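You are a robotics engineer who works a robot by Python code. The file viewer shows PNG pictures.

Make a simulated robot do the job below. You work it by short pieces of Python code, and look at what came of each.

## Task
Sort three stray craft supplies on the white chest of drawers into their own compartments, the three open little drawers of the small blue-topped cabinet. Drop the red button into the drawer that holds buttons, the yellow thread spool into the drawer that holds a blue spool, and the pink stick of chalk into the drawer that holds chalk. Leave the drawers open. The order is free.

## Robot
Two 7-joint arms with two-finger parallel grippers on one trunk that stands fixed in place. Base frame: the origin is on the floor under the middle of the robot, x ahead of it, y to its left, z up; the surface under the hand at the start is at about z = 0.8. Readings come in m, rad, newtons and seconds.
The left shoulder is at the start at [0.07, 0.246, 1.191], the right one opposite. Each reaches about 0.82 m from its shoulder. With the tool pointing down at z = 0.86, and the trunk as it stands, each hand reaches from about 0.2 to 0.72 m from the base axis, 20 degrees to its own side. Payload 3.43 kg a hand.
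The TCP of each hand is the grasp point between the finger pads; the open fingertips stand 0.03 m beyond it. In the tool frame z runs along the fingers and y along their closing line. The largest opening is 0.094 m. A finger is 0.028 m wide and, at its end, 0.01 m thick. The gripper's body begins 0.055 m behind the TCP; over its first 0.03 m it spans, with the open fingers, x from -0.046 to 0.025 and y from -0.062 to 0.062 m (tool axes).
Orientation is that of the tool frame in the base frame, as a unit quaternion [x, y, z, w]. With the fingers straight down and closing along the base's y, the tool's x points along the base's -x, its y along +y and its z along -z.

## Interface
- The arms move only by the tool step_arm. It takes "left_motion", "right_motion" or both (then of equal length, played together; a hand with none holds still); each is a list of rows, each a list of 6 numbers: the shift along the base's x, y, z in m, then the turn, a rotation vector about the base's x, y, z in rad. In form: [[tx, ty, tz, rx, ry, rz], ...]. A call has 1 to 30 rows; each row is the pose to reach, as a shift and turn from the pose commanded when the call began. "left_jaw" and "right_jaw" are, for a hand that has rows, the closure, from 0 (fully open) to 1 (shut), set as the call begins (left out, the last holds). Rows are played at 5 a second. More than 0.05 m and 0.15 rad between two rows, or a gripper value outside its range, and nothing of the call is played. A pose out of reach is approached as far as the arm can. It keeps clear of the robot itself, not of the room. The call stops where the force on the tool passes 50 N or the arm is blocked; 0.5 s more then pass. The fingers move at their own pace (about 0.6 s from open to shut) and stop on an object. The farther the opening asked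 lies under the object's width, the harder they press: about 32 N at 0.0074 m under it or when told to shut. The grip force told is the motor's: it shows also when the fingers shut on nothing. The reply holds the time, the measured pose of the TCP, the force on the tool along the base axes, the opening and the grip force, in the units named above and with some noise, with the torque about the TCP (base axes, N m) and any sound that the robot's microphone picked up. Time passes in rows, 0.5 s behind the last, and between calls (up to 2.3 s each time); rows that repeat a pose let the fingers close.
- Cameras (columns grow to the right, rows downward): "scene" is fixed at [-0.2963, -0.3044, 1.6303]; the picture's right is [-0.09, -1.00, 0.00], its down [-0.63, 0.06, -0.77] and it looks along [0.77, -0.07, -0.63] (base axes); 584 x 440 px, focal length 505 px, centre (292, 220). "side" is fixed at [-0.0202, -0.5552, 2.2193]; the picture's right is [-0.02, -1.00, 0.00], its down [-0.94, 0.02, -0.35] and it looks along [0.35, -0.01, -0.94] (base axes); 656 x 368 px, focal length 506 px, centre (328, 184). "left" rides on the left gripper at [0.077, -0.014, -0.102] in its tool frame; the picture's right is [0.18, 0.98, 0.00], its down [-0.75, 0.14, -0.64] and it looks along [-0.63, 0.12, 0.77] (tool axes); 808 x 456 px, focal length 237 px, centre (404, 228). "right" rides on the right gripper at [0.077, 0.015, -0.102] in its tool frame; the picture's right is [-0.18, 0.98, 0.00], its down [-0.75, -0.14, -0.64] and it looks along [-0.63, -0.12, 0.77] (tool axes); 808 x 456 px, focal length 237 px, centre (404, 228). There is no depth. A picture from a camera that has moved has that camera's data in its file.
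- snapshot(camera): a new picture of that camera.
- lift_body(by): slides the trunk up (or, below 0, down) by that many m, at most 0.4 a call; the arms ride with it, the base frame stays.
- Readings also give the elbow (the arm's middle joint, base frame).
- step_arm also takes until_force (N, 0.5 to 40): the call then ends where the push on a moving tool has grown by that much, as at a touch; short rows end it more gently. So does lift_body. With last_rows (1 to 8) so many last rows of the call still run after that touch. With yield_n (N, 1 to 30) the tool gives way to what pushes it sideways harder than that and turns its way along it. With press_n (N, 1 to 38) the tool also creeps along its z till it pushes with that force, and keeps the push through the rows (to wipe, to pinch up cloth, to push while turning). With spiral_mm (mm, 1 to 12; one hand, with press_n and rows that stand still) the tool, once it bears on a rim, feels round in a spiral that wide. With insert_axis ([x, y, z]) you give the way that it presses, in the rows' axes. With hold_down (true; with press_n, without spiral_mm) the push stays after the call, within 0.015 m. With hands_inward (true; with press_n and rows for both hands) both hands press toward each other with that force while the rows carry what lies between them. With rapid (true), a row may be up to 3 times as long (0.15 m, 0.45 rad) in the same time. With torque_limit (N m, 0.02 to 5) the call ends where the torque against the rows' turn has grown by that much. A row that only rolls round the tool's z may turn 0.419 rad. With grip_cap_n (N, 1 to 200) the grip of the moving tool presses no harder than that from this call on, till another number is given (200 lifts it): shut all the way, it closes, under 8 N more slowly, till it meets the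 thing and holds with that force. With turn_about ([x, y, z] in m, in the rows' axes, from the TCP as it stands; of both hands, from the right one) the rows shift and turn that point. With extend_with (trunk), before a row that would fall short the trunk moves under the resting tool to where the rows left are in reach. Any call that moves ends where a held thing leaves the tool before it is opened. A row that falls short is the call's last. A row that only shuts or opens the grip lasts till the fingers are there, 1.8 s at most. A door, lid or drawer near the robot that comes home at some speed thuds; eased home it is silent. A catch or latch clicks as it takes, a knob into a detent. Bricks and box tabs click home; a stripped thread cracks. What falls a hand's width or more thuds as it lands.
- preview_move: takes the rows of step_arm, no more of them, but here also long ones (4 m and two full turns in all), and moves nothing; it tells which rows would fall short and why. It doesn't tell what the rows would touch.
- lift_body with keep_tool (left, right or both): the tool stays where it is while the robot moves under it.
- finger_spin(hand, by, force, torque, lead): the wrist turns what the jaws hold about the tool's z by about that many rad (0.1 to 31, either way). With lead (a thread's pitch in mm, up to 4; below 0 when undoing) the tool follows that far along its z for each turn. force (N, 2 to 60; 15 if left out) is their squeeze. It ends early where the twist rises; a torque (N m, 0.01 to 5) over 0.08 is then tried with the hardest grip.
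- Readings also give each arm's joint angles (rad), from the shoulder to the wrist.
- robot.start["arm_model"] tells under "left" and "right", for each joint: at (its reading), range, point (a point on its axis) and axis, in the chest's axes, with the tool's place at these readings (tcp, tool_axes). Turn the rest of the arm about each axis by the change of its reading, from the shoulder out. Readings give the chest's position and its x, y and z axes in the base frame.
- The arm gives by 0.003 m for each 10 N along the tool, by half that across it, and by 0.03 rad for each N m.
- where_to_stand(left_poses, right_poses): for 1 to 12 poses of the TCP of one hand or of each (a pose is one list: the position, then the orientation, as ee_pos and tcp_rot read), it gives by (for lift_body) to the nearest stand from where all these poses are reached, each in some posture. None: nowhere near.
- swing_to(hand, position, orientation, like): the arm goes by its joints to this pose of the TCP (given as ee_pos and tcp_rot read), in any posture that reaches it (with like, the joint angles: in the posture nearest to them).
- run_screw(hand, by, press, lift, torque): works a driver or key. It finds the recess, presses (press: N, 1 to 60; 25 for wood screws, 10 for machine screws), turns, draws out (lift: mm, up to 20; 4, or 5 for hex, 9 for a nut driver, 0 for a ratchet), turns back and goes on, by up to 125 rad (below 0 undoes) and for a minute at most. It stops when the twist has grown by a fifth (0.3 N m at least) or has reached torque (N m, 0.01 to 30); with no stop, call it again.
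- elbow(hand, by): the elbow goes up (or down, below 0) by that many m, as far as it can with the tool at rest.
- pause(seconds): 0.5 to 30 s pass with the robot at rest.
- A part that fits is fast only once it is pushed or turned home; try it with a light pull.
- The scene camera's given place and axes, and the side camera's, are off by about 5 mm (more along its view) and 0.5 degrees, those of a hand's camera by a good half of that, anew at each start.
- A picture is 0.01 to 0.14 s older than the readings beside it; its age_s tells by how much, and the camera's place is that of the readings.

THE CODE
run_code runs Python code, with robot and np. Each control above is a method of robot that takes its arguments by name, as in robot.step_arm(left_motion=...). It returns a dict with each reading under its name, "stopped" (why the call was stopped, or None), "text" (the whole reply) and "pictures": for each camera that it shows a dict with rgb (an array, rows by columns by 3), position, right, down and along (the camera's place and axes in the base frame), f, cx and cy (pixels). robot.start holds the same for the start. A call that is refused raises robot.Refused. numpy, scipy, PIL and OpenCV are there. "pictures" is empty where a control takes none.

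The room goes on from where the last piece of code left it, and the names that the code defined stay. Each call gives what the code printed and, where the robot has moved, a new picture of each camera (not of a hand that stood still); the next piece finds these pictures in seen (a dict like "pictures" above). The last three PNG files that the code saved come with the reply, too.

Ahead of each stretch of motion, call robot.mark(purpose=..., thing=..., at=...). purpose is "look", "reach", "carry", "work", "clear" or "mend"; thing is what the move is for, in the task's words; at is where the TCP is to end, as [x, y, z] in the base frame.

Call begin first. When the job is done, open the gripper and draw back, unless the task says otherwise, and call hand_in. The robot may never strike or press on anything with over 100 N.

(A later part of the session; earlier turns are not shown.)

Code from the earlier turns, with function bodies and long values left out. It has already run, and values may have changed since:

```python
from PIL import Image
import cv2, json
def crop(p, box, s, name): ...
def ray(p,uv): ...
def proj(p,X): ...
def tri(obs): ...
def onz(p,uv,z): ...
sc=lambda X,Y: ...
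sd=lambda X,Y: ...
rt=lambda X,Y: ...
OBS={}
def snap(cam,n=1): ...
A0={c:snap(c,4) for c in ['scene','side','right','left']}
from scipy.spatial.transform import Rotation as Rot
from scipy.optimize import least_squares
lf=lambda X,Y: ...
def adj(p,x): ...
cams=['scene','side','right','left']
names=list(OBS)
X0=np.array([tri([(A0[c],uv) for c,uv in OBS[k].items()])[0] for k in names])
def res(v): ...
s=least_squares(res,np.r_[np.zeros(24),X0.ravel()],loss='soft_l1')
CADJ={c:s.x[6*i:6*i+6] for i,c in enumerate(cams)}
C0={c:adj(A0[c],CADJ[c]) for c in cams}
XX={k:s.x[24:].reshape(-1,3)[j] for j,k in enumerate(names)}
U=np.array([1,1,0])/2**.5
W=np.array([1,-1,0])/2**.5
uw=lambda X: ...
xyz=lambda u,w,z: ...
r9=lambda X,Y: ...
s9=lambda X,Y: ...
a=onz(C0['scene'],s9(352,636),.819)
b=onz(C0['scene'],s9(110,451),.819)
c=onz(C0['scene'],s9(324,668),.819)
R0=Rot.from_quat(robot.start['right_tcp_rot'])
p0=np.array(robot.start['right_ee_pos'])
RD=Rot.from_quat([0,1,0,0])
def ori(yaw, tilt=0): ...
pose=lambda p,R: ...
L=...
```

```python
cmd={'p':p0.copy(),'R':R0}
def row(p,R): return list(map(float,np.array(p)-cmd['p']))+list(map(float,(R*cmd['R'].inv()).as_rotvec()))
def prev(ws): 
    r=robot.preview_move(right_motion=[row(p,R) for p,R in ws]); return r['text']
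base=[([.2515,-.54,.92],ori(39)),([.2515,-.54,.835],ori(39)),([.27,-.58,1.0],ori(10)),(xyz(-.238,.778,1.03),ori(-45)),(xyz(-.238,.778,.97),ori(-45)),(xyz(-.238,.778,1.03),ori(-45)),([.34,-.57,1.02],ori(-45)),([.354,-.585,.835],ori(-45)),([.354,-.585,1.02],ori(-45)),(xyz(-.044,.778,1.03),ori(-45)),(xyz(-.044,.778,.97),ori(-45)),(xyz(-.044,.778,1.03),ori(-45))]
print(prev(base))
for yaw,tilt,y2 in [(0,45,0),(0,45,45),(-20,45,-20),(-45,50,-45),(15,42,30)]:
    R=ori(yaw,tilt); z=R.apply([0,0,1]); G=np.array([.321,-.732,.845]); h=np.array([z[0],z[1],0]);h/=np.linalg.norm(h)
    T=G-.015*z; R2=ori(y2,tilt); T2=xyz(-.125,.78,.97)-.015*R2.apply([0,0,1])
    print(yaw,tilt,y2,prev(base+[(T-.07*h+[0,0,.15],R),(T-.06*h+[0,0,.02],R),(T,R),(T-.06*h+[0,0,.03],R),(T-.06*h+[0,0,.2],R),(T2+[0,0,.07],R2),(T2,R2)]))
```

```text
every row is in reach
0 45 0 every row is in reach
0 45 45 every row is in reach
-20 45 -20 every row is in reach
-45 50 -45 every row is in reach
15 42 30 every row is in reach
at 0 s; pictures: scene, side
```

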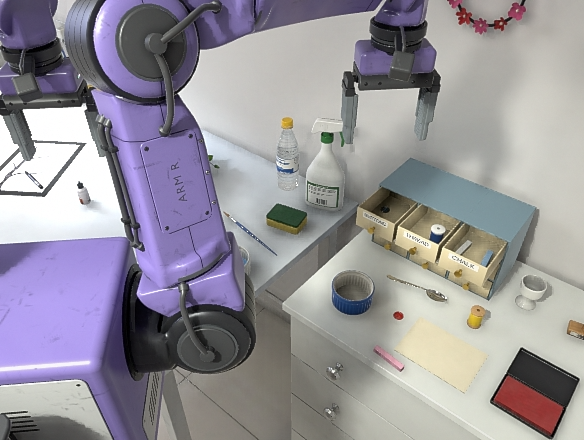

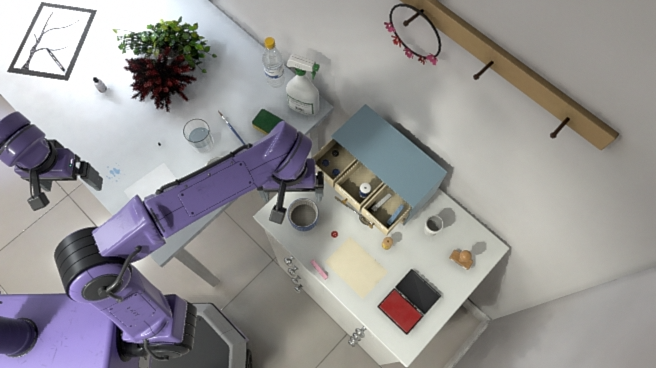

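```python
from scipy.spatial.transform import Slerp
from scipy.ndimage import gaussian_filter1d
def path(ws,v=0.028,wv=0.09,blend=0.015,nmin=3):
    ps=np.array([cmd['p']]+[np.array(p,float) for p,R in ws]); Rs=Rot.concatenate([cmd['R']]+[R for p,R in ws])
    seg=[max(np.linalg.norm(ps[i+1]-ps[i]),(Rs[i+1]*Rs[i].inv()).magnitude()*v/wv,1e-5) for i in range(len(ws))]
    S=np.r_[0,np.cumsum(seg)]; t=np.linspace(0,S[-1],600)
    Q=np.c_[np.array([np.interp(t,S,ps[:,k]) for k in range(3)]).T-cmd['p'],(Slerp(S,Rs)(np.clip(t,0,S[-1]))*cmd['R'].inv()).as_rotvec()]
    if len(ws)>1 and blend>0:
        E=np.r_[2*Q[0]-Q[:0:-1],Q,2*Q[-1]-Q[-2::-1]]
        Q=gaussian_filter1d(E,blend/(t[1]-t[0]),axis=0)[599:1199]
    n=int(min(30,max(nmin,np.ceil(S[-1]/v)+2)))
    k=np.arange(n)+.5; ramp=min(3,n/2); wgt=np.minimum(1,np.minimum(k,n-k)/ramp)
    s=np.cumsum(wgt)/wgt.sum()*S[-1]
    return np.array([np.interp(s,t,Q[:,k]) for k in range(6)]).T
jaw=lambda wd:float(np.clip(1-wd/0.094,0,1))
def show(r):
    print({k:r[k] for k in ['stopped','clock','right_ee_pos','right_tcp_rot','right_contact_force','right_gripper_width','right_finger_force','right_joint angles','right_elbow','chest position'] if k in r})
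    for l in r['text'].split('\n'):
        if not l.startswith(('left_','right_','clock','trunk','chest')): print('  >',l)
def go(ws,width=None,pk={},**kw):
    rows=path(ws,**pk)
    if width is not None: kw['right_jaw']=jaw(width)
    r=robot.step_arm(right_motion=rows.tolist(),**kw)
    if r['stopped']: cmd['p']=np.array(r['right_ee_pos']); cmd['R']=Rot.from_quat(r['right_tcp_rot'])
    else: cmd['p']=np.array(ws[-1][0],float); cmd['R']=ws[-1][1]
    show(r); return r
robot.mark(purpose='reach',thing='pink stick of chalk',at=[.2515,-.54,.838])
r=go([([.2515,-.54,.895],ori(39))],width=.04,pk=dict(v=.035))
r1=r
A1={c:snap(c,3) for c in ['scene','side','right']}
crop(A1['right'], (200,0,620,300), 3, 'a.png')
```

```text
{'stopped': None, 'clock': 3.2, 'right_ee_pos': [0.2516, -0.5396, 0.8944], 'right_tcp_rot': [-0.333, 0.943, -0.001, -0.001], 'right_contact_force': [0.2, 1.2, -0.1], 'right_gripper_width': 0.0399, 'right_finger_force': 0.0, 'right_joint angles': [2.573, 0.48, -0.885, 2.112, 0.602, -0.415, -2.007], 'right_elbow': [0.2164, -0.399, 1.3891], 'chest position': [-0.0001, -0.001, 1.1904]}
  > right joints allow a turn about the tool's z of: [5.411, -1.92]
at 3 s; pictures: scene, right, side, a.png
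```

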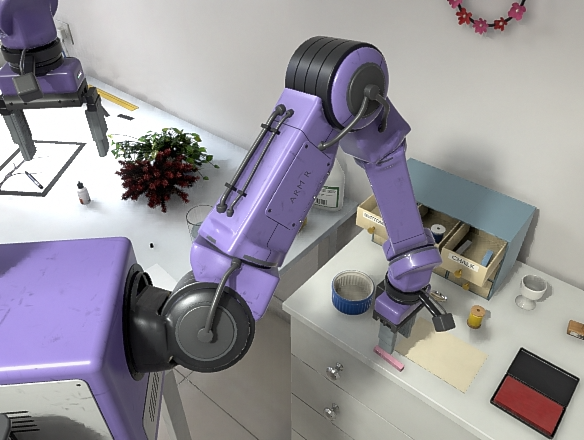

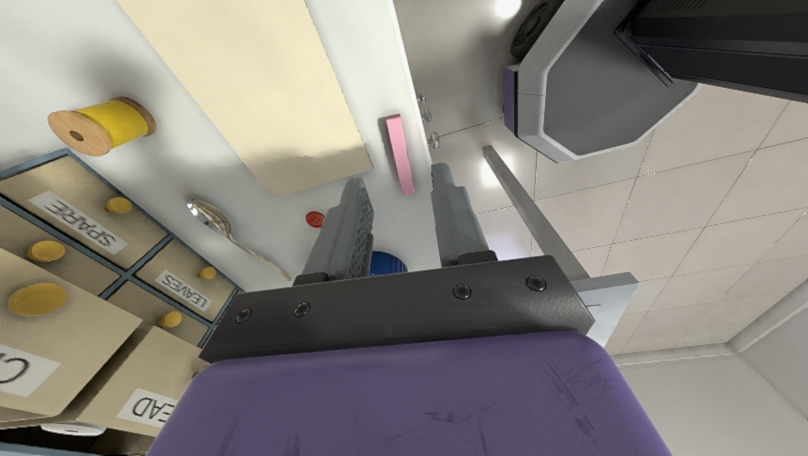

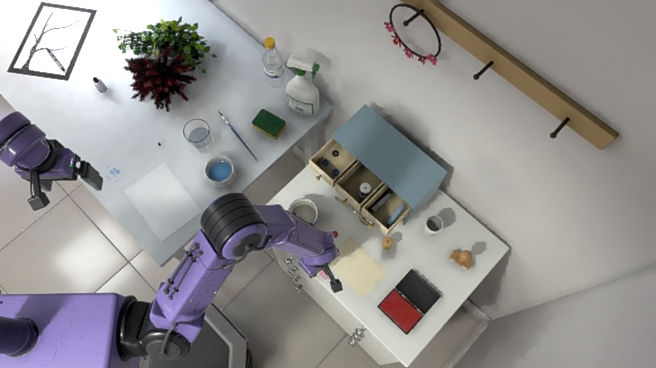

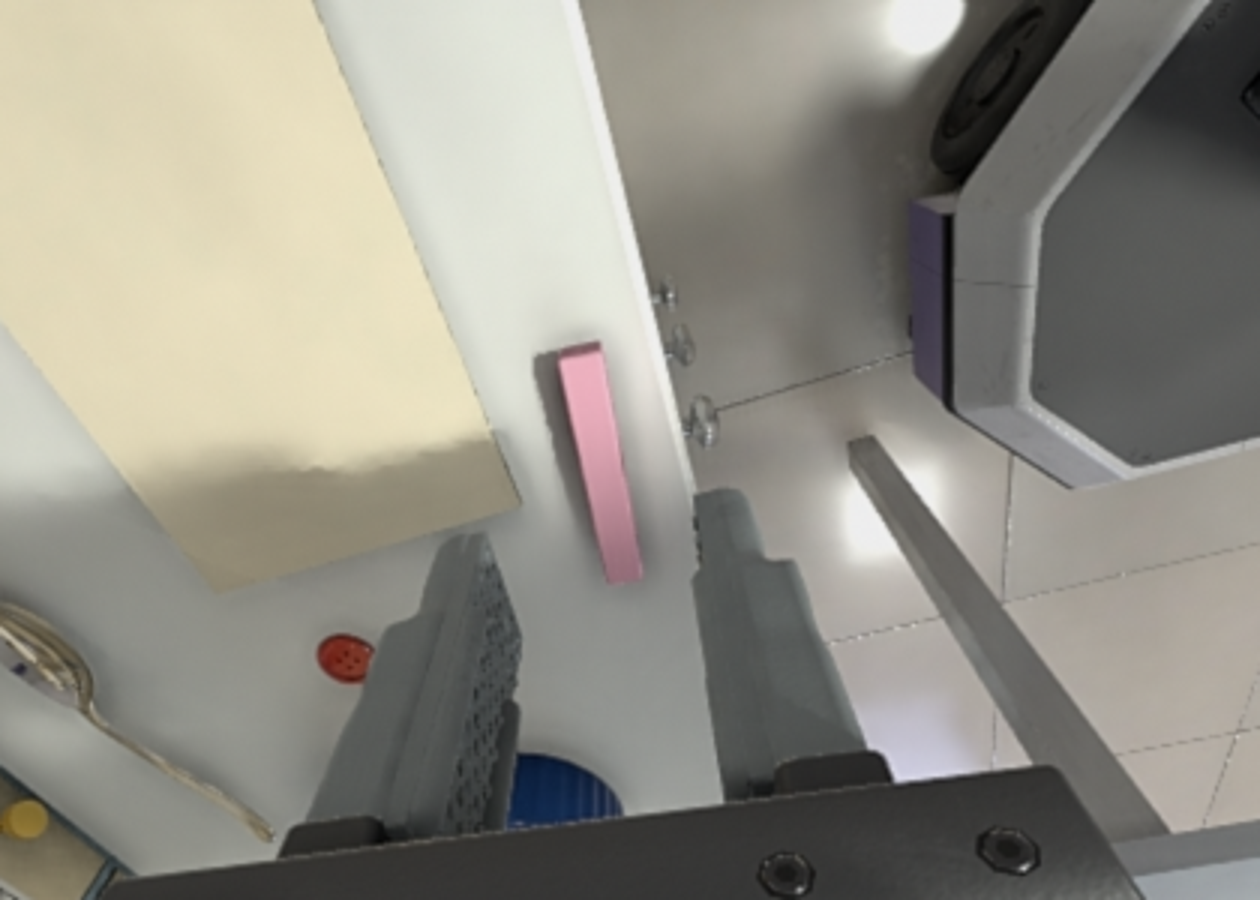

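```python
V={'scene':('scene',A0['scene']),'side':('side',A0['side']),'right':('right',A0['right']),'left':('left',A0['left']),'r1':('right',A1['right'])}
q3=lambda X,Y:(200+X/3,Y/3)
OBS['paperA']['r1']=q3(218,594); OBS['paperB']['r1']=q3(522,507); OBS['button']['r1']=q3(347,659); OBS['spoonend']['r1']=q3(272,838)
OBS['spool_top']['r1']=(76.5,136.2)
OBS['ck1']={'right':r9(778,155),'scene':s9(352,636),'r1':q3(559,358)}
OBS['ck2']={'right':r9(1033,403),'scene':s9(110,451),'r1':q3(610,585)}
OBS['ck3']={'scene':s9(324,668),'r1':q3(601,348)}
OBS.pop('chalk_c',None)
def adjc(p,x):
    M=np.array([p['right'],p['down'],p['along']],float).T
    return adj(p,np.r_[M@x[:3],M@x[3:]])
GR=[['paperA','paperB','paperC','paperD'],['cabFL','cabFR','cabBL','cabBR'],['chFR','chFL','thFR','thFL','btFR','btFL'],['ck1','ck2','ck3']]
ZFIX={}
def BA(verbose=True):
    global CADJ,XX
    names=list(OBS)
    X0=np.array([tri([(V[c][1],uv) for c,uv in OBS[k].items()])[0] for k in names])
    def res(v):
        C={n:adjc(p,v[6*cams.index(c):6*cams.index(c)+6]) for n,(c,p) in V.items()}
        X=v[24:].reshape(-1,3); r=[]
        for j,k in enumerate(names):
            for c,uv in OBS[k].items(): r+=list((proj(C[c],X[j])-uv)/0.5)
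        for i,c in enumerate(cams):
            s=1 if i<2 else 0.55
            r+=list(v[6*i:6*i+3]/(np.array([.003,.003,.006])*s))+list(v[6*i+3:6*i+6]/(0.006*s))
        for grp in GR:
            z=np.array([X[names.index(k),2] for k in grp]); r+=list((z-z.mean())/0.0005)
        for k,z in ZFIX.items(): r.append((X[names.index(k),2]-z)/0.0005)
        return np.array(r)
    s=least_squares(res,np.r_[np.zeros(24),X0.ravel()],loss='soft_l1')
    CADJ={c:s.x[6*i:6*i+6] for i,c in enumerate(cams)}
    XX={k:s.x[24:].reshape(-1,3)[j] for j,k in enumerate(names)}
    sd_=np.sqrt(np.diag(np.linalg.inv(s.jac.T@s.jac)))[24:].reshape(-1,3)
    print(np.round(s.x[:24].reshape(4,6),4), np.sqrt(np.mean(s.fun**2)))
    if verbose:
        for j,k in enumerate(names): print(k,np.round(XX[k],4),uw(XX[k]),np.round(sd_[j],4))
np.set_printoptions(suppress=True)
BA()
H=lambda p:adjc(p,CADJ['right'])
h=H(A1['right']); zc=XX['ck1'][2]
cs=np.array([onz(h,q3(*q),zc) for q in [(559,358),(610,585),(601,348),(642,578)]])
print(cs.mean(0), np.degrees(np.arctan2(*(cs[1]+cs[3]-cs[0]-cs[2])[[1,0]])), np.linalg.norm(cs[1]-cs[0]),np.linalg.norm(cs[2]-cs[0]))
Rm=Rot.from_quat(r['right_tcp_rot']); pm=np.array(r['right_ee_pos'])
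for t in [(.014,.02,.03),(.014,-.02,.03),(-.014,-.02,.03),(.014,.03,.03),(.014,-.03,.03)]:
    print(t,(proj(h,pm+Rm.apply(t))-[200,0])*3,(proj(A1['right'],pm+Rm.apply(t))-[200,0])*3)
crop(A1['right'], (0,70,280,456), 3, 'a.png')
```

```text
[[ 0.0017  0.0004  0.0024 -0.0088 -0.0011 -0.0003]
 [-0.0001  0.0009 -0.0014  0.0016  0.0014 -0.0049]
 [ 0.0023  0.0004 -0.0008 -0.0082 -0.0007  0.002 ]
 [-0.0001  0.0003  0.0026  0.0017  0.0021 -0.0004]] 0.5121326371564004
button [ 0.3576 -0.5854  0.8067] [-0.161   0.6668  0.8067] [0.0016 0.0017 0.0026]
spool_top [ 0.3241 -0.7324  0.8479] [-0.2887  0.7471  0.8479] [0.0017 0.0019 0.0025]
bluespool_top [ 0.439  -0.6646  0.9699] [-0.1595  0.7804  0.9699] [0.0021 0.002  0.0033]
paperA [ 0.3488 -0.6281  0.8087] [-0.1975  0.6908  0.8087] [0.0019 0.0017 0.0027]
paperB [ 0.2764 -0.5557  0.8087] [-0.1975  0.5884  0.8087] [0.0016 0.0017 0.0027]
paperC [ 0.1731 -0.6586  0.8087] [-0.3433  0.5881  0.8087] [0.0016 0.0018 0.0027]
paperD [ 0.2462 -0.7311  0.8086] [-0.3429  0.691   0.8086] [0.0016 0.0018 0.0028]
cabFL [ 0.5878 -0.5775  0.9747] [0.0072 0.824  0.9747] [0.0023 0.0021 0.0028]
cabFR [ 0.381  -0.7854  0.9749] [-0.286   0.8247  0.9749] [0.0016 0.0018 0.0028]
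cabBL [ 0.6869 -0.6756  0.975 ] [0.0079 0.9634 0.975 ] [0.0025 0.0024 0.0028]
cabBR [ 0.4782 -0.8841  0.975 ] [-0.287   0.9632  0.975 ] [0.0019 0.0022 0.0028]
blackbtn [ 0.5574 -0.5892  0.9292] [-0.0225  0.8108  0.9292] [0.003  0.0021 0.0039]
chFR [ 0.3215 -0.7191  0.97  ] [-0.2811  0.7358  0.97  ] [0.0015 0.0017 0.0025]
chFL [ 0.3853 -0.6565  0.97  ] [-0.1918  0.7367  0.97  ] [0.0016 0.0017 0.0025]
thFR [ 0.3899 -0.6503  0.97  ] [-0.1841  0.7356  0.97  ] [0.0017 0.0018 0.0025]
thFL [ 0.4531 -0.5879  0.9701] [-0.0953  0.7361  0.9701] [0.0017 0.0018 0.0025]
btFR [ 0.4598 -0.5813  0.97  ] [-0.0859  0.7362  0.97  ] [0.0018 0.0018 0.0025]
btFL [ 0.5218 -0.5187  0.9701] [0.0022 0.7357 0.9701] [0.0019 0.0019 0.0025]
spoonend [ 0.472  -0.5887  0.806 ] [-0.0825  0.7501  0.806 ] [0.0019 0.0018 0.0026]
ck1 [ 0.2332 -0.5638  0.8155] [-0.2338  0.5636  0.8155] [0.0014 0.0017 0.0026]
ck2 [ 0.284  -0.5228  0.8156] [-0.1688  0.5705  0.8156] [0.0016 0.0017 0.0026]
ck3 [ 0.2264 -0.5559  0.8155] [-0.233   0.5532  0.8155] [0.0014 0.0017 0.0026]
[ 0.25534346 -0.53954562  0.8155378 ] 38.55971396594492 0.065455149121709 0.010424125988489717
(0.014, 0.02, 0.03) [697.01893819 484.86286479] [709.01332212 492.39160993]
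(0.014, -0.02, 0.03) [502.73323933 519.52034767] [513.61379012 526.62802542]
(-0.014, -0.02, 0.03) [537.46855144 628.38041041] [546.96291736 635.68986577]
(0.014, 0.03, 0.03) [747.68998374 475.82395507] [759.94832257 483.46716769]
(0.014, -0.03, 0.03) [456.15789289 527.82864973] [466.74742667 534.83959213]
at 3 s; pictures: a.png
```

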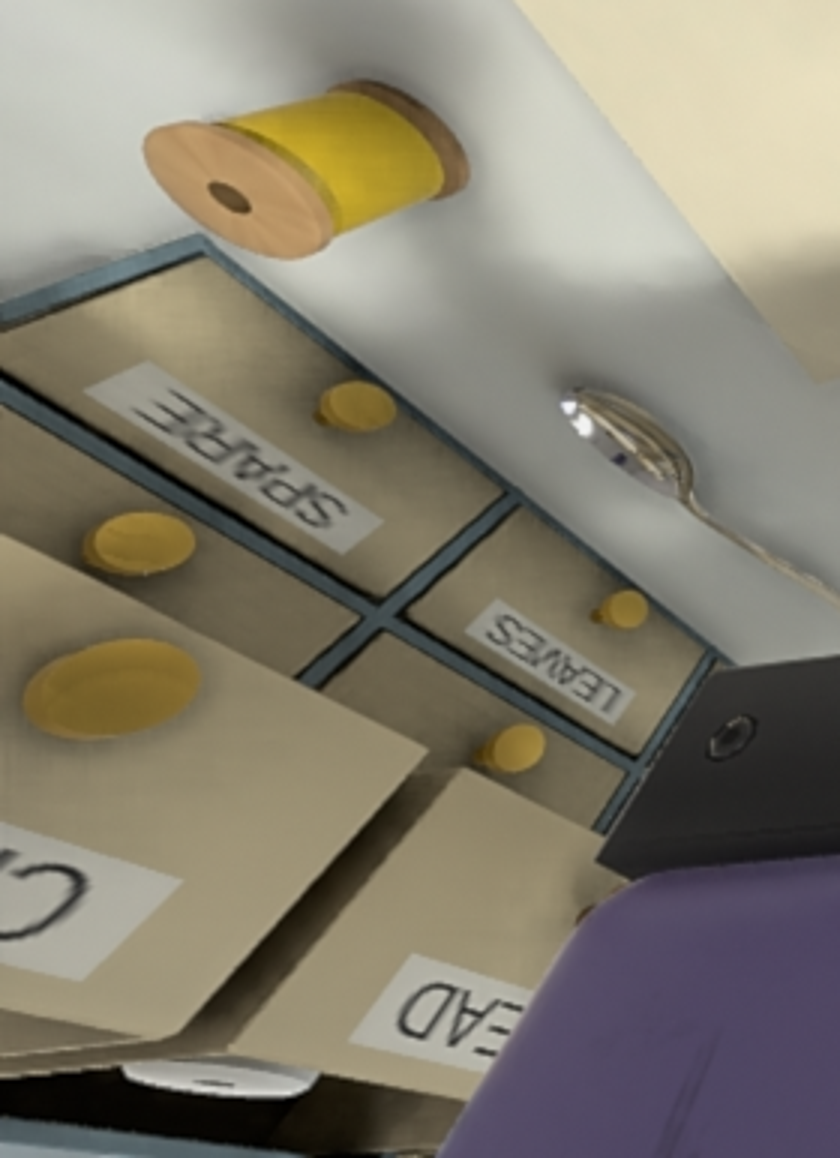

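```python
k3=lambda X,Y:(210+X/3,140+Y/3)
Rm=ori(39); pm=np.array(r1['right_ee_pos'])
def intool(p,pm,Rm):
    q=dict(p); q['position']=Rm.inv().apply(np.array(p['position'])-pm)
    for k in ['right','down','along']: q[k]=Rm.inv().apply(p[k])
    return q
TC=intool(A0['right'],p0,R0); print({k:np.round(TC[k],4) for k in ['position','right','down','along']})
TC1=intool(A1['right'],pm,Rot.from_quat(r1['right_tcp_rot'])); print({k:np.round(TC1[k],4) for k in ['position','right','down','along']})
# symmetric pairs: list of (half-opening, uv at -y, uv at +y)
SYM=[[(0,k3(102,527),k3(979,430))],[(0,k3(277,508),k3(756,455))],[(0,k3(76,463),k3(1031,347))],
 [(.02,q3(388,628),q3(793,560)),(.047,k3(213,231),k3(940,113))],
 [(.02,q3(443,541),q3(742,489)),(.047,k3(285,146),k3(858,43))]]
S0=np.array([[.025,.04,-.062],[.025,.024,-.062],[.025,.048,-.055],[.012,.015,0],[.012,.01,.03]])
def symres(x,S):
    c=adjc(TC,x); r=[]
    for s_,obs in zip(S,SYM):
        for g,a,b in obs:
            r+=list((proj(c,[s_[0],-s_[1]-g,s_[2]])-a)/.7)+list((proj(c,[s_[0],s_[1]+g,s_[2]])-b)/.7)
    return r
def BA(verbose=True):
    global CADJ,XX
    names=list(OBS)
    X0=np.array([tri([(V[c][1],uv) for c,uv in OBS[k].items()])[0] for k in names])
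    def res(v):
        C={n:adjc(p,v[6*cams.index(c):6*cams.index(c)+6]) for n,(c,p) in V.items()}
        X=v[39:].reshape(-1,3); r=symres(v[12:18],v[24:39].reshape(5,3))
        for j,k in enumerate(names):
            for c,uv in OBS[k].items(): r+=list((proj(C[c],X[j])-uv)/0.5)
        for i,c in enumerate(cams):
            s=1 if i<2 else 0.55
            r+=list(v[6*i:6*i+3]/(np.array([.004,.004,.006])*s))+list(v[6*i+3:6*i+6]/(0.007*s))
        for grp in GR:
            z=np.array([X[names.index(k),2] for k in grp]); r+=list((z-z.mean())/0.0005)
        for k,z in ZFIX.items(): r.append((X[names.index(k),2]-z)/0.0005)
        return np.array(r)
    s=least_squares(res,np.r_[np.zeros(24),S0.ravel(),X0.ravel()],loss='soft_l1')
    CADJ={c:s.x[6*i:6*i+6] for i,c in enumerate(cams)}
    XX={k:s.x[39:].reshape(-1,3)[j] for j,k in enumerate(names)}
    sd_=np.sqrt(np.diag(np.linalg.inv(s.jac.T@s.jac)))[39:].reshape(-1,3)
    print(np.round(s.x[:24].reshape(4,6),4), np.sqrt(np.mean(s.fun**2)))
    print(np.round(s.x[24:39].reshape(5,3),4),np.round(s.fun[:28],1))
    if verbose:
        for j,k in enumerate(names): print(k,np.round(XX[k],4),uw(XX[k]),np.round(sd_[j],4))
BA()
h=H(A1['right']); zc=XX['ck1'][2]
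cs=np.array([onz(h,q3(*q),zc) for q in [(559,358),(610,585),(601,348),(642,578)]])
print(cs.mean(0), np.degrees(np.arctan2(*(cs[1]+cs[3]-cs[0]-cs[2])[[1,0]])), np.linalg.norm(cs[1]-cs[0]),np.linalg.norm(cs[2]-cs[0]))
```

```text
{'position': array([ 0.0772,  0.0153, -0.1011]), 'right': array([-0.1844,  0.9829,  0.0028]), 'down': array([-0.7537, -0.1395, -0.6422]), 'along': array([-0.6308, -0.1205,  0.7665])}
{'position': array([ 0.0776,  0.0124, -0.1021]), 'right': array([-0.1858,  0.9826, -0.0005]), 'down': array([-0.7536, -0.1429, -0.6416]), 'along': array([-0.6305, -0.119 ,  0.767 ])}
[[ 0.0022  0.0002  0.0034 -0.0081 -0.0011  0.0021]
 [-0.      0.0016 -0.0013  0.0028  0.0017 -0.0026]
 [ 0.0018  0.001  -0.     -0.0088 -0.0009  0.005 ]
 [-0.0004  0.0008  0.0029  0.0014  0.0024 -0.0004]] 0.4786339761990791
[[ 0.0233  0.0395 -0.0667]
 [ 0.0233  0.0217 -0.0667]
 [ 0.0232  0.0471 -0.0587]
 [ 0.0132  0.0141 -0.003 ]
 [ 0.0134  0.0097  0.0245]] [-0.  -0.3  0.   0.3 -0.  -0.2  0.   0.2  0.   0.1 -0.  -0.1  0.1 -0.4
  0.   0.7 -0.  -0.1  0.1 -0.2 -0.6  0.5 -0.3  0.1  0.3 -0.9  0.2  0.1]
button [ 0.3586 -0.5855  0.8065] [-0.1605  0.6675  0.8065] [0.0015 0.001  0.0027]
spool_top [ 0.3247 -0.7325  0.8473] [-0.2883  0.7476  0.8473] [0.0015 0.0013 0.0027]
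bluespool_top [ 0.4398 -0.6651  0.9695] [-0.1593  0.7813  0.9695] [0.002  0.0014 0.0033]
paperA [ 0.3498 -0.6282  0.8082] [-0.1969  0.6916  0.8082] [0.0016 0.0011 0.0029]
paperB [ 0.2776 -0.5556  0.8082] [-0.1966  0.5891  0.8082] [0.0013 0.0009 0.0029]
paperC [ 0.174  -0.6582  0.8081] [-0.3424  0.5885  0.8081] [0.0013 0.0011 0.0029]
paperD [ 0.2469 -0.7309  0.808 ] [-0.3423  0.6914  0.808 ] [0.0014 0.0012 0.0029]
cabFL [ 0.5891 -0.5785  0.9741] [0.0076 0.8256 0.9741] [0.0021 0.0014 0.0028]
cabFR [ 0.3815 -0.7858  0.9742] [-0.2859  0.8254  0.9742] [0.0016 0.0014 0.0028]
cabBL [ 0.6883 -0.6767  0.9743] [0.0082 0.9652 0.9743] [0.0024 0.0017 0.0029]
cabBR [ 0.4784 -0.8846  0.9743] [-0.2872  0.9638  0.9743] [0.0019 0.0017 0.0029]
blackbtn [ 0.5585 -0.5899  0.9288] [-0.0223  0.812   0.9288] [0.0029 0.0015 0.004 ]
chFR [ 0.322  -0.7193  0.9696] [-0.2809  0.7363  0.9696] [0.0015 0.0011 0.0026]
chFL [ 0.386  -0.6569  0.9696] [-0.1915  0.7375  0.9696] [0.0015 0.0011 0.0026]
thFR [ 0.3907 -0.6507  0.9696] [-0.1839  0.7364  0.9696] [0.0016 0.0012 0.0026]
thFL [ 0.4542 -0.5884  0.9697] [-0.0949  0.7372  0.9697] [0.0016 0.0012 0.0026]
btFR [ 0.4609 -0.5819  0.9695] [-0.0856  0.7373  0.9695] [0.0017 0.0012 0.0026]
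btFL [ 0.5231 -0.5194  0.9697] [0.0026 0.7371 0.9697] [0.0017 0.0012 0.0026]
spoonend [ 0.4731 -0.5891  0.8055] [-0.082   0.7511  0.8055] [0.0016 0.0012 0.0027]
ck1 [ 0.2343 -0.5636  0.8152] [-0.2329  0.5642  0.8152] [0.001  0.0009 0.0028]
ck2 [ 0.2853 -0.5227  0.8152] [-0.1679  0.5713  0.8152] [0.0012 0.001  0.0028]
ck3 [ 0.2275 -0.5557  0.8152] [-0.232   0.5538  0.8152] [0.001  0.0009 0.0028]
[ 0.25652429 -0.53939231  0.81516449] 38.415606218788035 0.06554596316522653 0.010431639048694208
at 3 s; pictures: none, as the robot has not moved
```

```python
print(r1['pictures']['right']['position'], A1['right']['position'], seen['right']['position'] if 'right' in seen else None)
for i in range(3):
    s_=robot.snapshot(camera='right'); print(s_['text'], s_['pictures']['right']['position'])
print(pm+ori(39).apply([.077,.015,-.102]))
```

```text
Traceback (most recent call last):
  File "code10", line 2, in <module>
    print(r1['pictures']['right']['position'], A1['right']['position'], seen['right']['position'] if 'right' in seen else None)
          ~~~~~~~~~~~~~~^^^^^^^^^
KeyError: 'right'
at 3 s; pictures: none, as the robot has not moved
```

```python
print(A1['right']['position'], seen['right']['position'] if 'right' in seen else None)
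for i in range(3):
    s_=robot.snapshot(camera='right'); print(s_['text'], s_['pictures']['right']['position'])
print(pm+ori(39).apply([.077,.015,-.102]))
```

```text
[ 0.1835 -0.5784  0.9967] [ 0.1835 -0.5784  0.9967]
taken [ 0.1835 -0.5784  0.9967]
taken [ 0.1835 -0.5784  0.9967]
taken [ 0.1835 -0.5784  0.9967]
[ 0.18231996 -0.57640048  0.9964    ]
at 3 s; pictures: none, as the robot has not moved
```

```python
robot.mark(purpose='reach',thing='pink stick of chalk',at=[.2555,-.5385,.836])
r=go([([.2555,-.5385,.836],ori(38.5))],pk=dict(v=.012),until_force=4)
A2={c:snap(c,3) for c in ['right']}
crop(A2['right'], (200,0,620,300), 3, 'a.png')
print(A2['right']['position'], cmd['p']+cmd['R'].apply([.077,.015,-.102]))
```

```text
{'stopped': None, 'clock': 6.5, 'right_ee_pos': [0.2546, -0.5372, 0.8355], 'right_tcp_rot': [-0.332, 0.943, -0.001, 0.0], 'right_contact_force': [0.5, 0.4, 1.2], 'right_gripper_width': 0.0399, 'right_finger_force': 0.1, 'right_joint angles': [2.429, 0.634, -0.761, 2.025, 0.613, -0.279, -2.079], 'right_elbow': [0.2335, -0.434, 1.3456], 'chest position': [-0.0002, -0.0009, 1.1907]}
  > right joints allow a turn about the tool's z of: [5.411, -2.269]
[ 0.1871 -0.577   0.9372] [ 0.18590145 -0.5746945   0.938     ]
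at 6 s; pictures: scene, right, side, a.png
```

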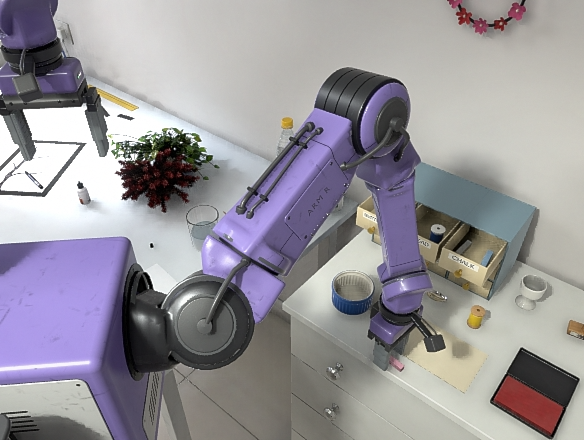

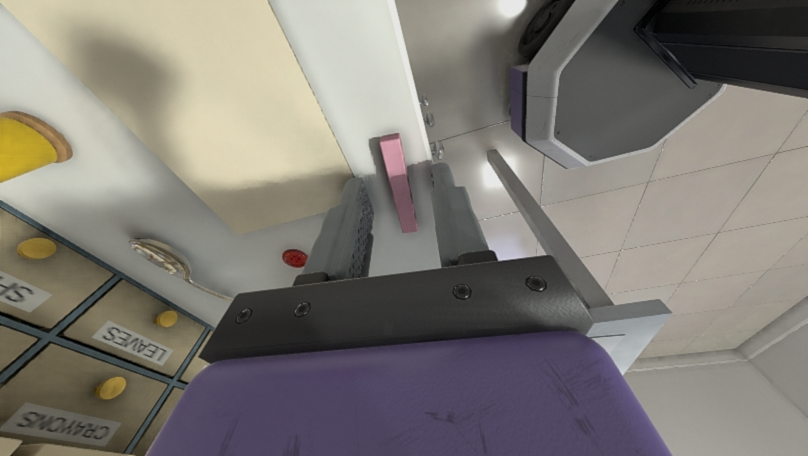

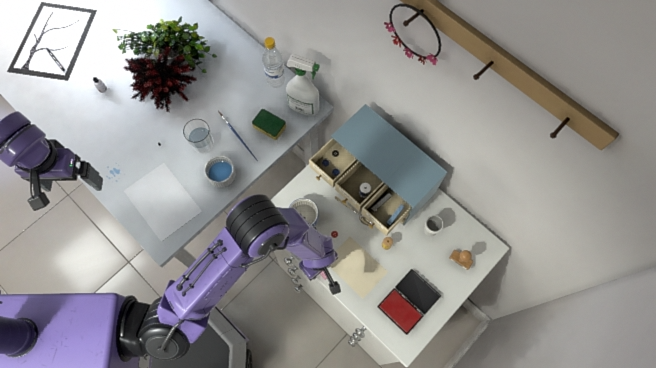

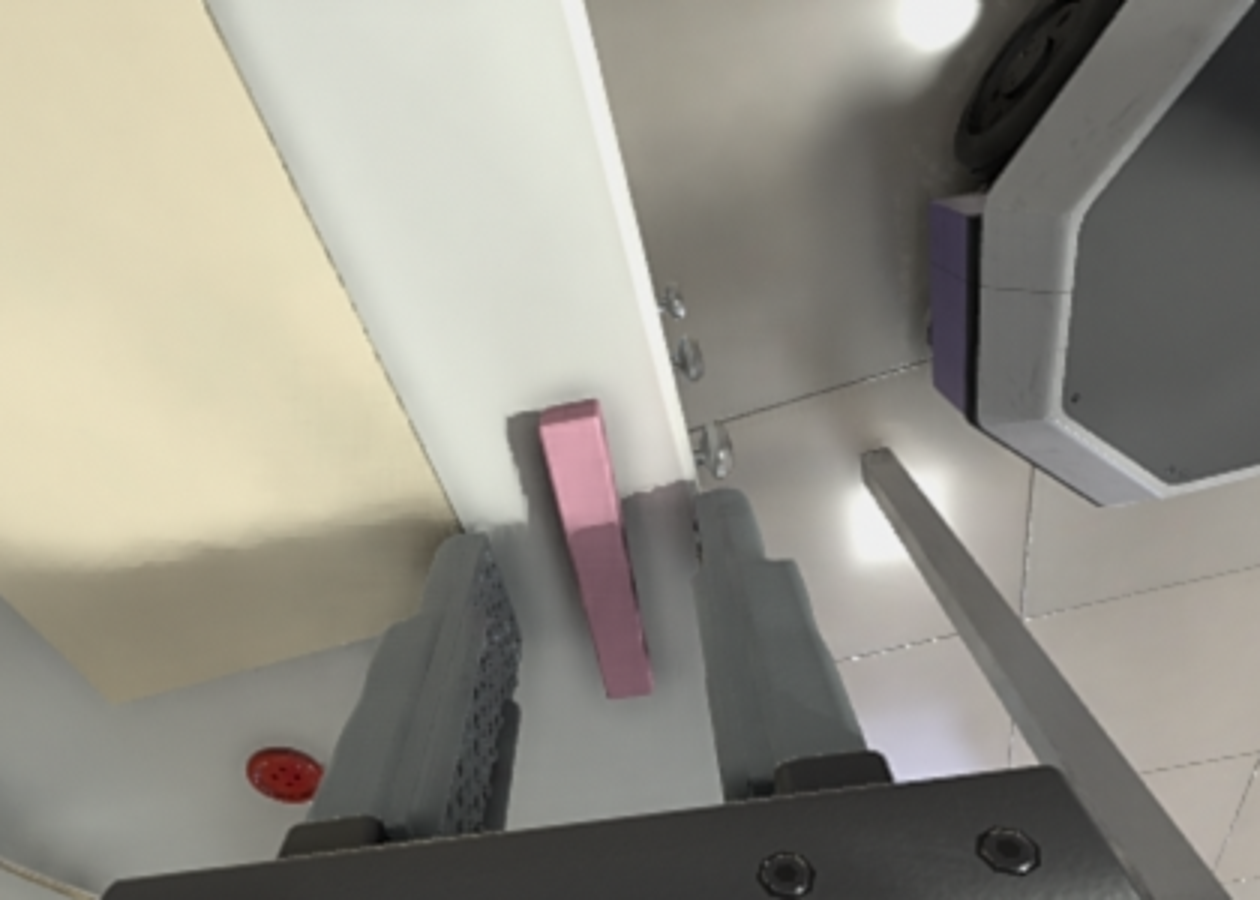

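```python
V['r2']=('right',A2['right'])
OBS['paperA']['r2']=q3(112,706); OBS['button']['r2']=q3(286,776)
OBS['ck1']['r2']=q3(540,428); OBS['ck2']['r2']=q3(608,699); OBS['ck3']['r2']=q3(601,416)
BA()
print(intool(A2['right'],cmd['p'],cmd['R'])['position'],intool(A2['right'],cmd['p'],cmd['R'])['along'])
crop(A2['right'], (310,130,490,250), 6, 'a.png')
crop(snap('scene',3), (350,320,430,390), 12, 'b.png')
```

```text
[[ 0.0016  0.0009  0.002  -0.008  -0.0015  0.0017]
 [ 0.      0.0015 -0.0021  0.0029  0.0014 -0.003 ]
 [ 0.0018  0.0013  0.0005 -0.0082  0.0001  0.005 ]
 [-0.      0.0008  0.0038  0.0008  0.003  -0.0001]] 0.5965472837979059
[[ 0.0228  0.0395 -0.0665]
 [ 0.0229  0.0216 -0.0666]
 [ 0.0227  0.0471 -0.0585]
 [ 0.0126  0.0142 -0.0027]
 [ 0.0128  0.0098  0.025 ]] [-0.  -0.2  0.   0.2 -0.  -0.1  0.   0.1  0.   0.2 -0.  -0.1 -0.  -0.4
  0.1  0.7 -0.  -0.1 -0.  -0.1 -0.7  0.5 -0.3  0.1  0.3 -0.9  0.   0.2]
button [ 0.3594 -0.5853  0.8045] [-0.1597  0.668   0.8045] [0.0014 0.0009 0.0027]
spool_top [ 0.3252 -0.7322  0.8468] [-0.2878  0.7477  0.8468] [0.0015 0.0013 0.0027]
bluespool_top [ 0.4406 -0.665   0.9683] [-0.1587  0.7818  0.9683] [0.002  0.0014 0.0034]
paperA [ 0.3505 -0.6285  0.8065] [-0.1966  0.6922  0.8065] [0.0016 0.001  0.0028]
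paperB [ 0.2782 -0.5552  0.8066] [-0.1959  0.5893  0.8066] [0.0012 0.0009 0.0028]
paperC [ 0.1742 -0.6583  0.8065] [-0.3423  0.5886  0.8065] [0.0013 0.0011 0.0028]
paperD [ 0.2473 -0.731   0.8064] [-0.342   0.6918  0.8064] [0.0014 0.0012 0.0028]
cabFL [ 0.5902 -0.5781  0.9729] [0.0085 0.8261 0.9729] [0.002  0.0014 0.0028]
cabFR [ 0.3822 -0.7859  0.9731] [-0.2855  0.826   0.9731] [0.0016 0.0014 0.0028]
cabBL [ 0.6895 -0.6765  0.9731] [0.0092 0.9659 0.9731] [0.0023 0.0017 0.0029]
cabBR [ 0.4794 -0.8849  0.9732] [-0.2867  0.9647  0.9732] [0.0018 0.0017 0.0029]
blackbtn [ 0.5595 -0.5896  0.9276] [-0.0213  0.8125  0.9276] [0.0028 0.0015 0.004 ]
chFR [ 0.3227 -0.7194  0.9683] [-0.2805  0.7369  0.9683] [0.0014 0.0011 0.0026]
chFL [ 0.3868 -0.6568  0.9683] [-0.1909  0.738   0.9683] [0.0015 0.0011 0.0026]
thFR [ 0.3914 -0.6507  0.9683] [-0.1833  0.7369  0.9683] [0.0015 0.0011 0.0026]
thFL [ 0.4551 -0.5882  0.9684] [-0.0941  0.7377  0.9684] [0.0015 0.0012 0.0026]
btFR [ 0.4618 -0.5816  0.9682] [-0.0848  0.7378  0.9682] [0.0016 0.0011 0.0026]
btFL [ 0.5241 -0.519   0.9684] [0.0036 0.7375 0.9684] [0.0017 0.0012 0.0026]
spoonend [ 0.4741 -0.5886  0.8044] [-0.081   0.7514  0.8044] [0.0016 0.0011 0.0027]
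ck1 [ 0.235  -0.5637  0.8121] [-0.2324  0.5647  0.8121] [0.0011 0.0008 0.0028]
ck2 [ 0.2862 -0.5227  0.812 ] [-0.1672  0.572   0.812 ] [0.0013 0.001  0.0028]
ck3 [ 0.2281 -0.5552  0.812 ] [-0.2313  0.5539  0.812 ] [0.001  0.0008 0.0028]
[ 0.07749721  0.01244959 -0.1012    ] [-0.63025308 -0.11607567  0.7677    ]
at 6 s; pictures: a.png, b.png
```

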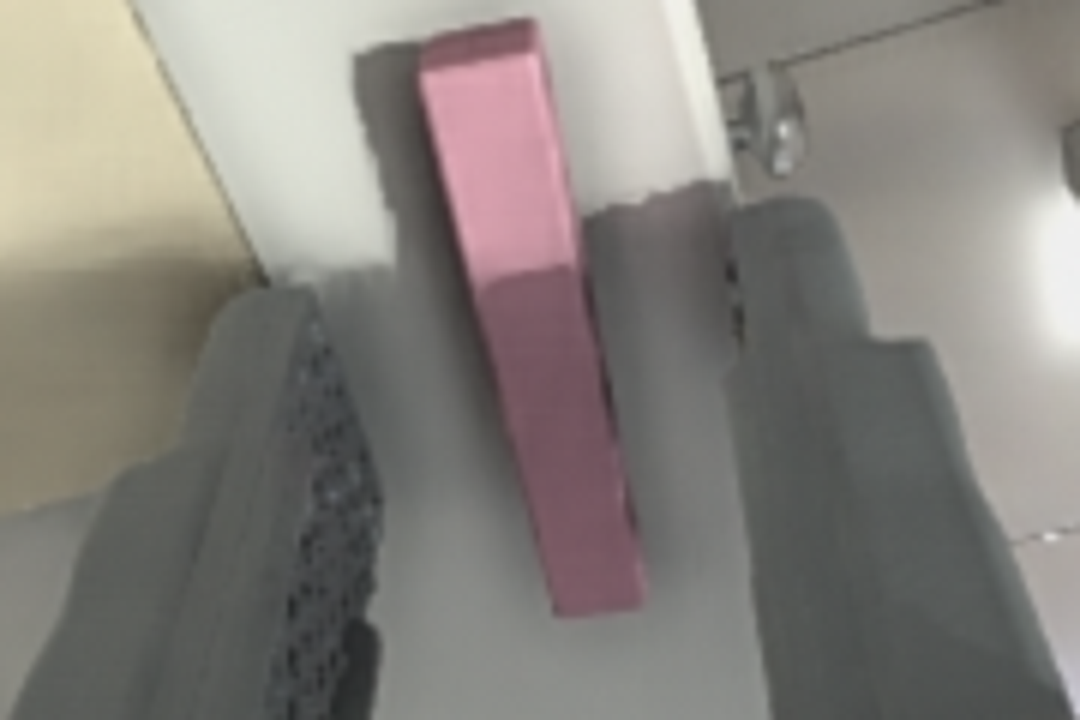

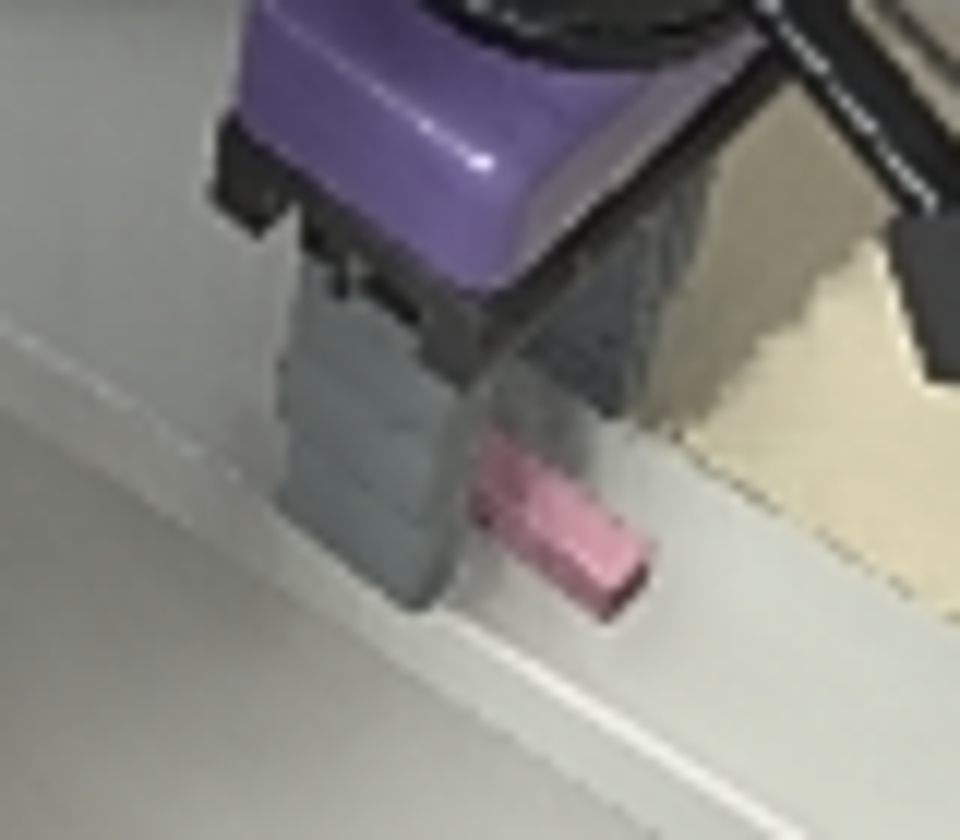

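```python
for k in ['ck1','ck2','ck3','button','paperA']:
    X,e=tri([(H(V[n][1]),OBS[k][n]) for n in ['r1','r2']]); print(k,np.round(X,4),e)
for z in [.806,.809,.812,.815]:
    print(z,[round(np.linalg.norm(onz(H(V[n][1]),OBS['ck1'][n],z)-onz(H(V[n][1]),OBS['ck2'][n],z)),4) for n in ['right','r1','r2']])
CV=lambda n:adjc(V[n][1],CADJ[V[n][0]])
for k,(a,b,c) in {'white_back':((746,457),(718,567),(397,870)),'blue_back':((853,506),(793,632),(291,813))}.items():
    X,e=tri([(CV('scene'),sc(*a)),(CV('side'),sd(*b)),(CV('right'),rt(*c))]); print(k,uw(X),e)
for k,b in {'white_front':(620,655),'blue_front':(712,738)}.items(): print(k,uw(onz(CV('side'),sd(*b),.934)))
```

```text
ck1 [ 0.2374 -0.563   0.8052] [[-0.5, -0.1], [0.6, 0.2]]
ck2 [ 0.292  -0.5196  0.8041] [[-0.5, 0.0], [0.7, -0.0]]
ck3 [ 0.2304 -0.5541  0.8042] [[0.0, 0.0], [-0.0, -0.0]]
button [ 0.3645 -0.5857  0.8   ] [[-0.1, -0.0], [0.1, 0.0]]
paperA [ 0.3536 -0.6293  0.8039] [[-0.5, -0.3], [0.7, 0.4]]
0.806 [np.float64(0.0668), np.float64(0.0687), np.float64(0.0685)]
0.809 [np.float64(0.0665), np.float64(0.0677), np.float64(0.0669)]
0.812 [np.float64(0.0661), np.float64(0.0666), np.float64(0.0654)]
0.815 [np.float64(0.0658), np.float64(0.0655), np.float64(0.0638)]
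white_back [-0.2128  0.8243  0.9355] [[0.2, -0.4], [0.2, -0.2], [0.4, -0.7]]
blue_back [-0.2574  0.825   0.9341] [[-0.2, -0.3], [0.3, -0.2], [0.1, -0.5]]
white_front [-0.2087  0.7625  0.934 ]
blue_front [-0.2637  0.7622  0.934 ]
at 6 s; pictures: none, as the robot has not moved
```

```python
def mosaic(items,name,s=12,half=20,cols=3,gray=False):
    n=len(items); rows=(n+cols-1)//cols; S=2*half*s
    M=Image.new('RGB',(cols*S,rows*S))
    for i,(p,(u,v)) in enumerate(items):
        x0,y0=int(u)-half,int(v)-half
        im=Image.fromarray(np.asarray(p['rgb']).astype(np.uint8)).crop((x0,y0,x0+2*half,y0+2*half)).resize((S,S),Image.BICUBIC)
        M.paste(im,((i%cols)*S,(i//cols)*S)); print(i,x0,y0)
    M.save(name)
mosaic([(V[n][1],OBS[k][n]) for n in ['r1','r2'] for k in ['button','ck1','ck2']],'a.png',s=10)
def ortho(p,z,u0,u1,w0,w1,res=.00025):
    uu,ww=np.meshgrid(np.arange(u0,u1,res),np.arange(w0,w1,res))
    X=uu[...,None]*U+ww[...,None]*W+np.array([0,0,z])-np.array(p['position'])
    d=X@np.array(p['along']); mx=p['cx']+p['f']*(X@np.array(p['right']))/d-.5; my=p['cy']+p['f']*(X@np.array(p['down']))/d-.5
    return cv2.remap(np.asarray(p['rgb'],np.float32),mx.astype(np.float32),my.astype(np.float32),cv2.INTER_CUBIC)
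# paper's width (two long edges) in r1, r2 against assumed height
for z in [.794,.798,.802,.806]:
    out=[]
    for n in ['right','r1','r2']:
        o=ortho(CV(n),z,-.26,-.235,.575,.71); y=(o[...,0]-o[...,2]).mean(1); th=(np.median(y[150:350])+np.median(np.r_[y[:20],y[-20:]]))/2
        idx=np.where(y>th)[0]; out.append((round(.575+idx[0]*.00025,4),round(.575+idx[-1]*.00025,4),round((idx[-1]-idx[0])*.00025,4)))
    print(z,np.array(out).tolist())
```

```text
0 295 199
1 366 99
2 383 175
3 275 238
4 360 122
5 382 213
0.794 [[0.5912, 0.6975, 0.1062], [0.5925, 0.7035, 0.111], [0.5932, 0.7055, 0.1122]]
0.798 [[0.5905, 0.6962, 0.1058], [0.5915, 0.7, 0.1085], [0.5918, 0.701, 0.1092]]
0.802 [[0.59, 0.695, 0.105], [0.5902, 0.6968, 0.1065], [0.5902, 0.6962, 0.106]]
0.806 [[0.5895, 0.6938, 0.1042], [0.5892, 0.6935, 0.1042], [0.5888, 0.6918, 0.103]]
at 6 s; pictures: a.png
```

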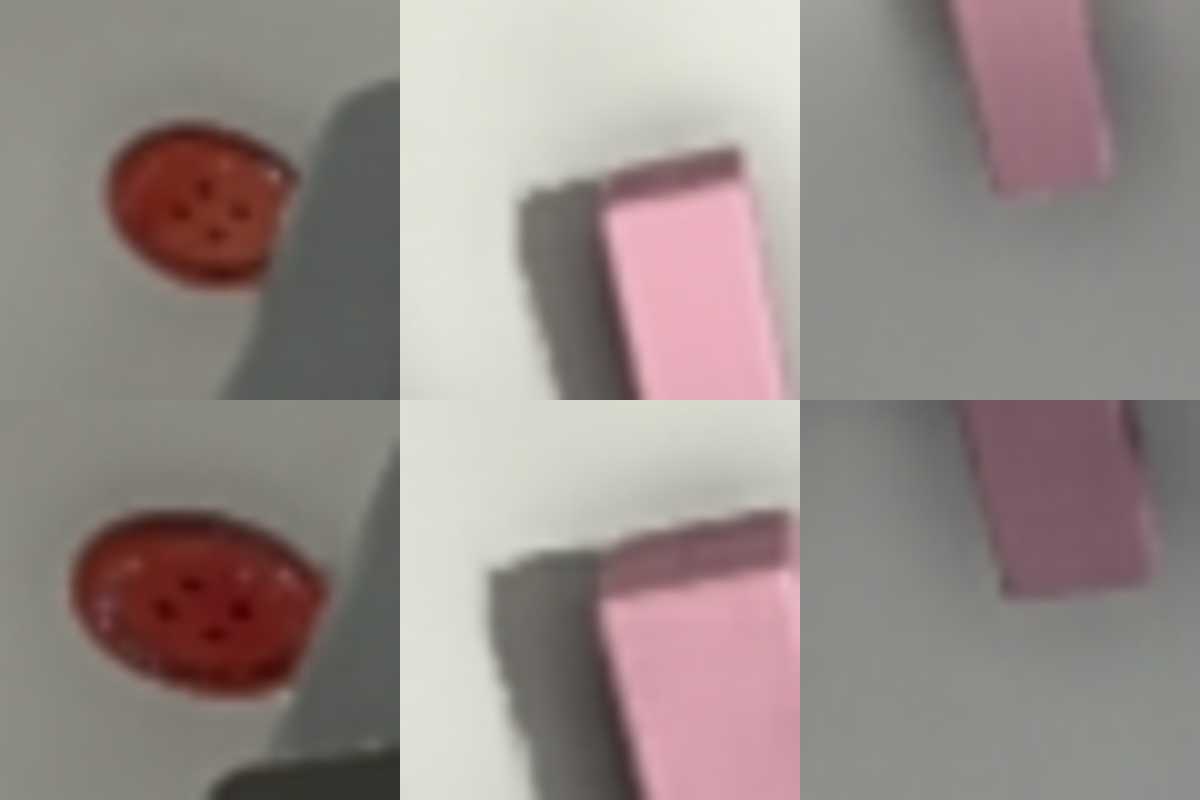

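```python
robot.mark(purpose='reach',thing='pink stick of chalk',at=[.2565,-.5375,.834])
r=go([([.2565,-.5375,.834],ori(38.5))],width=.022,pk=dict(nmin=2),until_force=4)
r=robot.step_arm(right_motion=[[0]*6],right_jaw=1,grip_cap_n=12); show(r)
A3=snap('right',3)
crop(A3, (310,110,490,260), 6, 'a.png')
```

```text
{'stopped': None, 'clock': 7.7, 'right_ee_pos': [0.2569, -0.5373, 0.8335], 'right_tcp_rot': [-0.327, 0.945, -0.001, 0.0], 'right_contact_force': [0.2, -0.2, 0.4], 'right_gripper_width': 0.0221, 'right_finger_force': 0.1, 'right_joint angles': [2.423, 0.635, -0.752, 2.021, 0.614, -0.272, -2.07], 'right_elbow': [0.231, -0.4349, 1.3428], 'chest position': [-0.0003, -0.001, 1.1907]}
  > right joints allow a turn about the tool's z of: [5.411, -2.269]
{'stopped': None, 'clock': 9.2, 'right_ee_pos': [0.2567, -0.5372, 0.8335], 'right_tcp_rot': [-0.327, 0.945, -0.001, 0.0], 'right_contact_force': [-0.4, 0.1, 0.2], 'right_gripper_width': 0.0101, 'right_finger_force': 16.5, 'right_joint angles': [2.423, 0.637, -0.752, 2.023, 0.613, -0.272, -2.068], 'right_elbow': [0.231, -0.4349, 1.3428], 'chest position': [-0.0003, -0.001, 1.1907]}
  > right joints allow a turn about the tool's z of: [5.411, -2.269]
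at 9 s; pictures: scene, right, side, a.png
```

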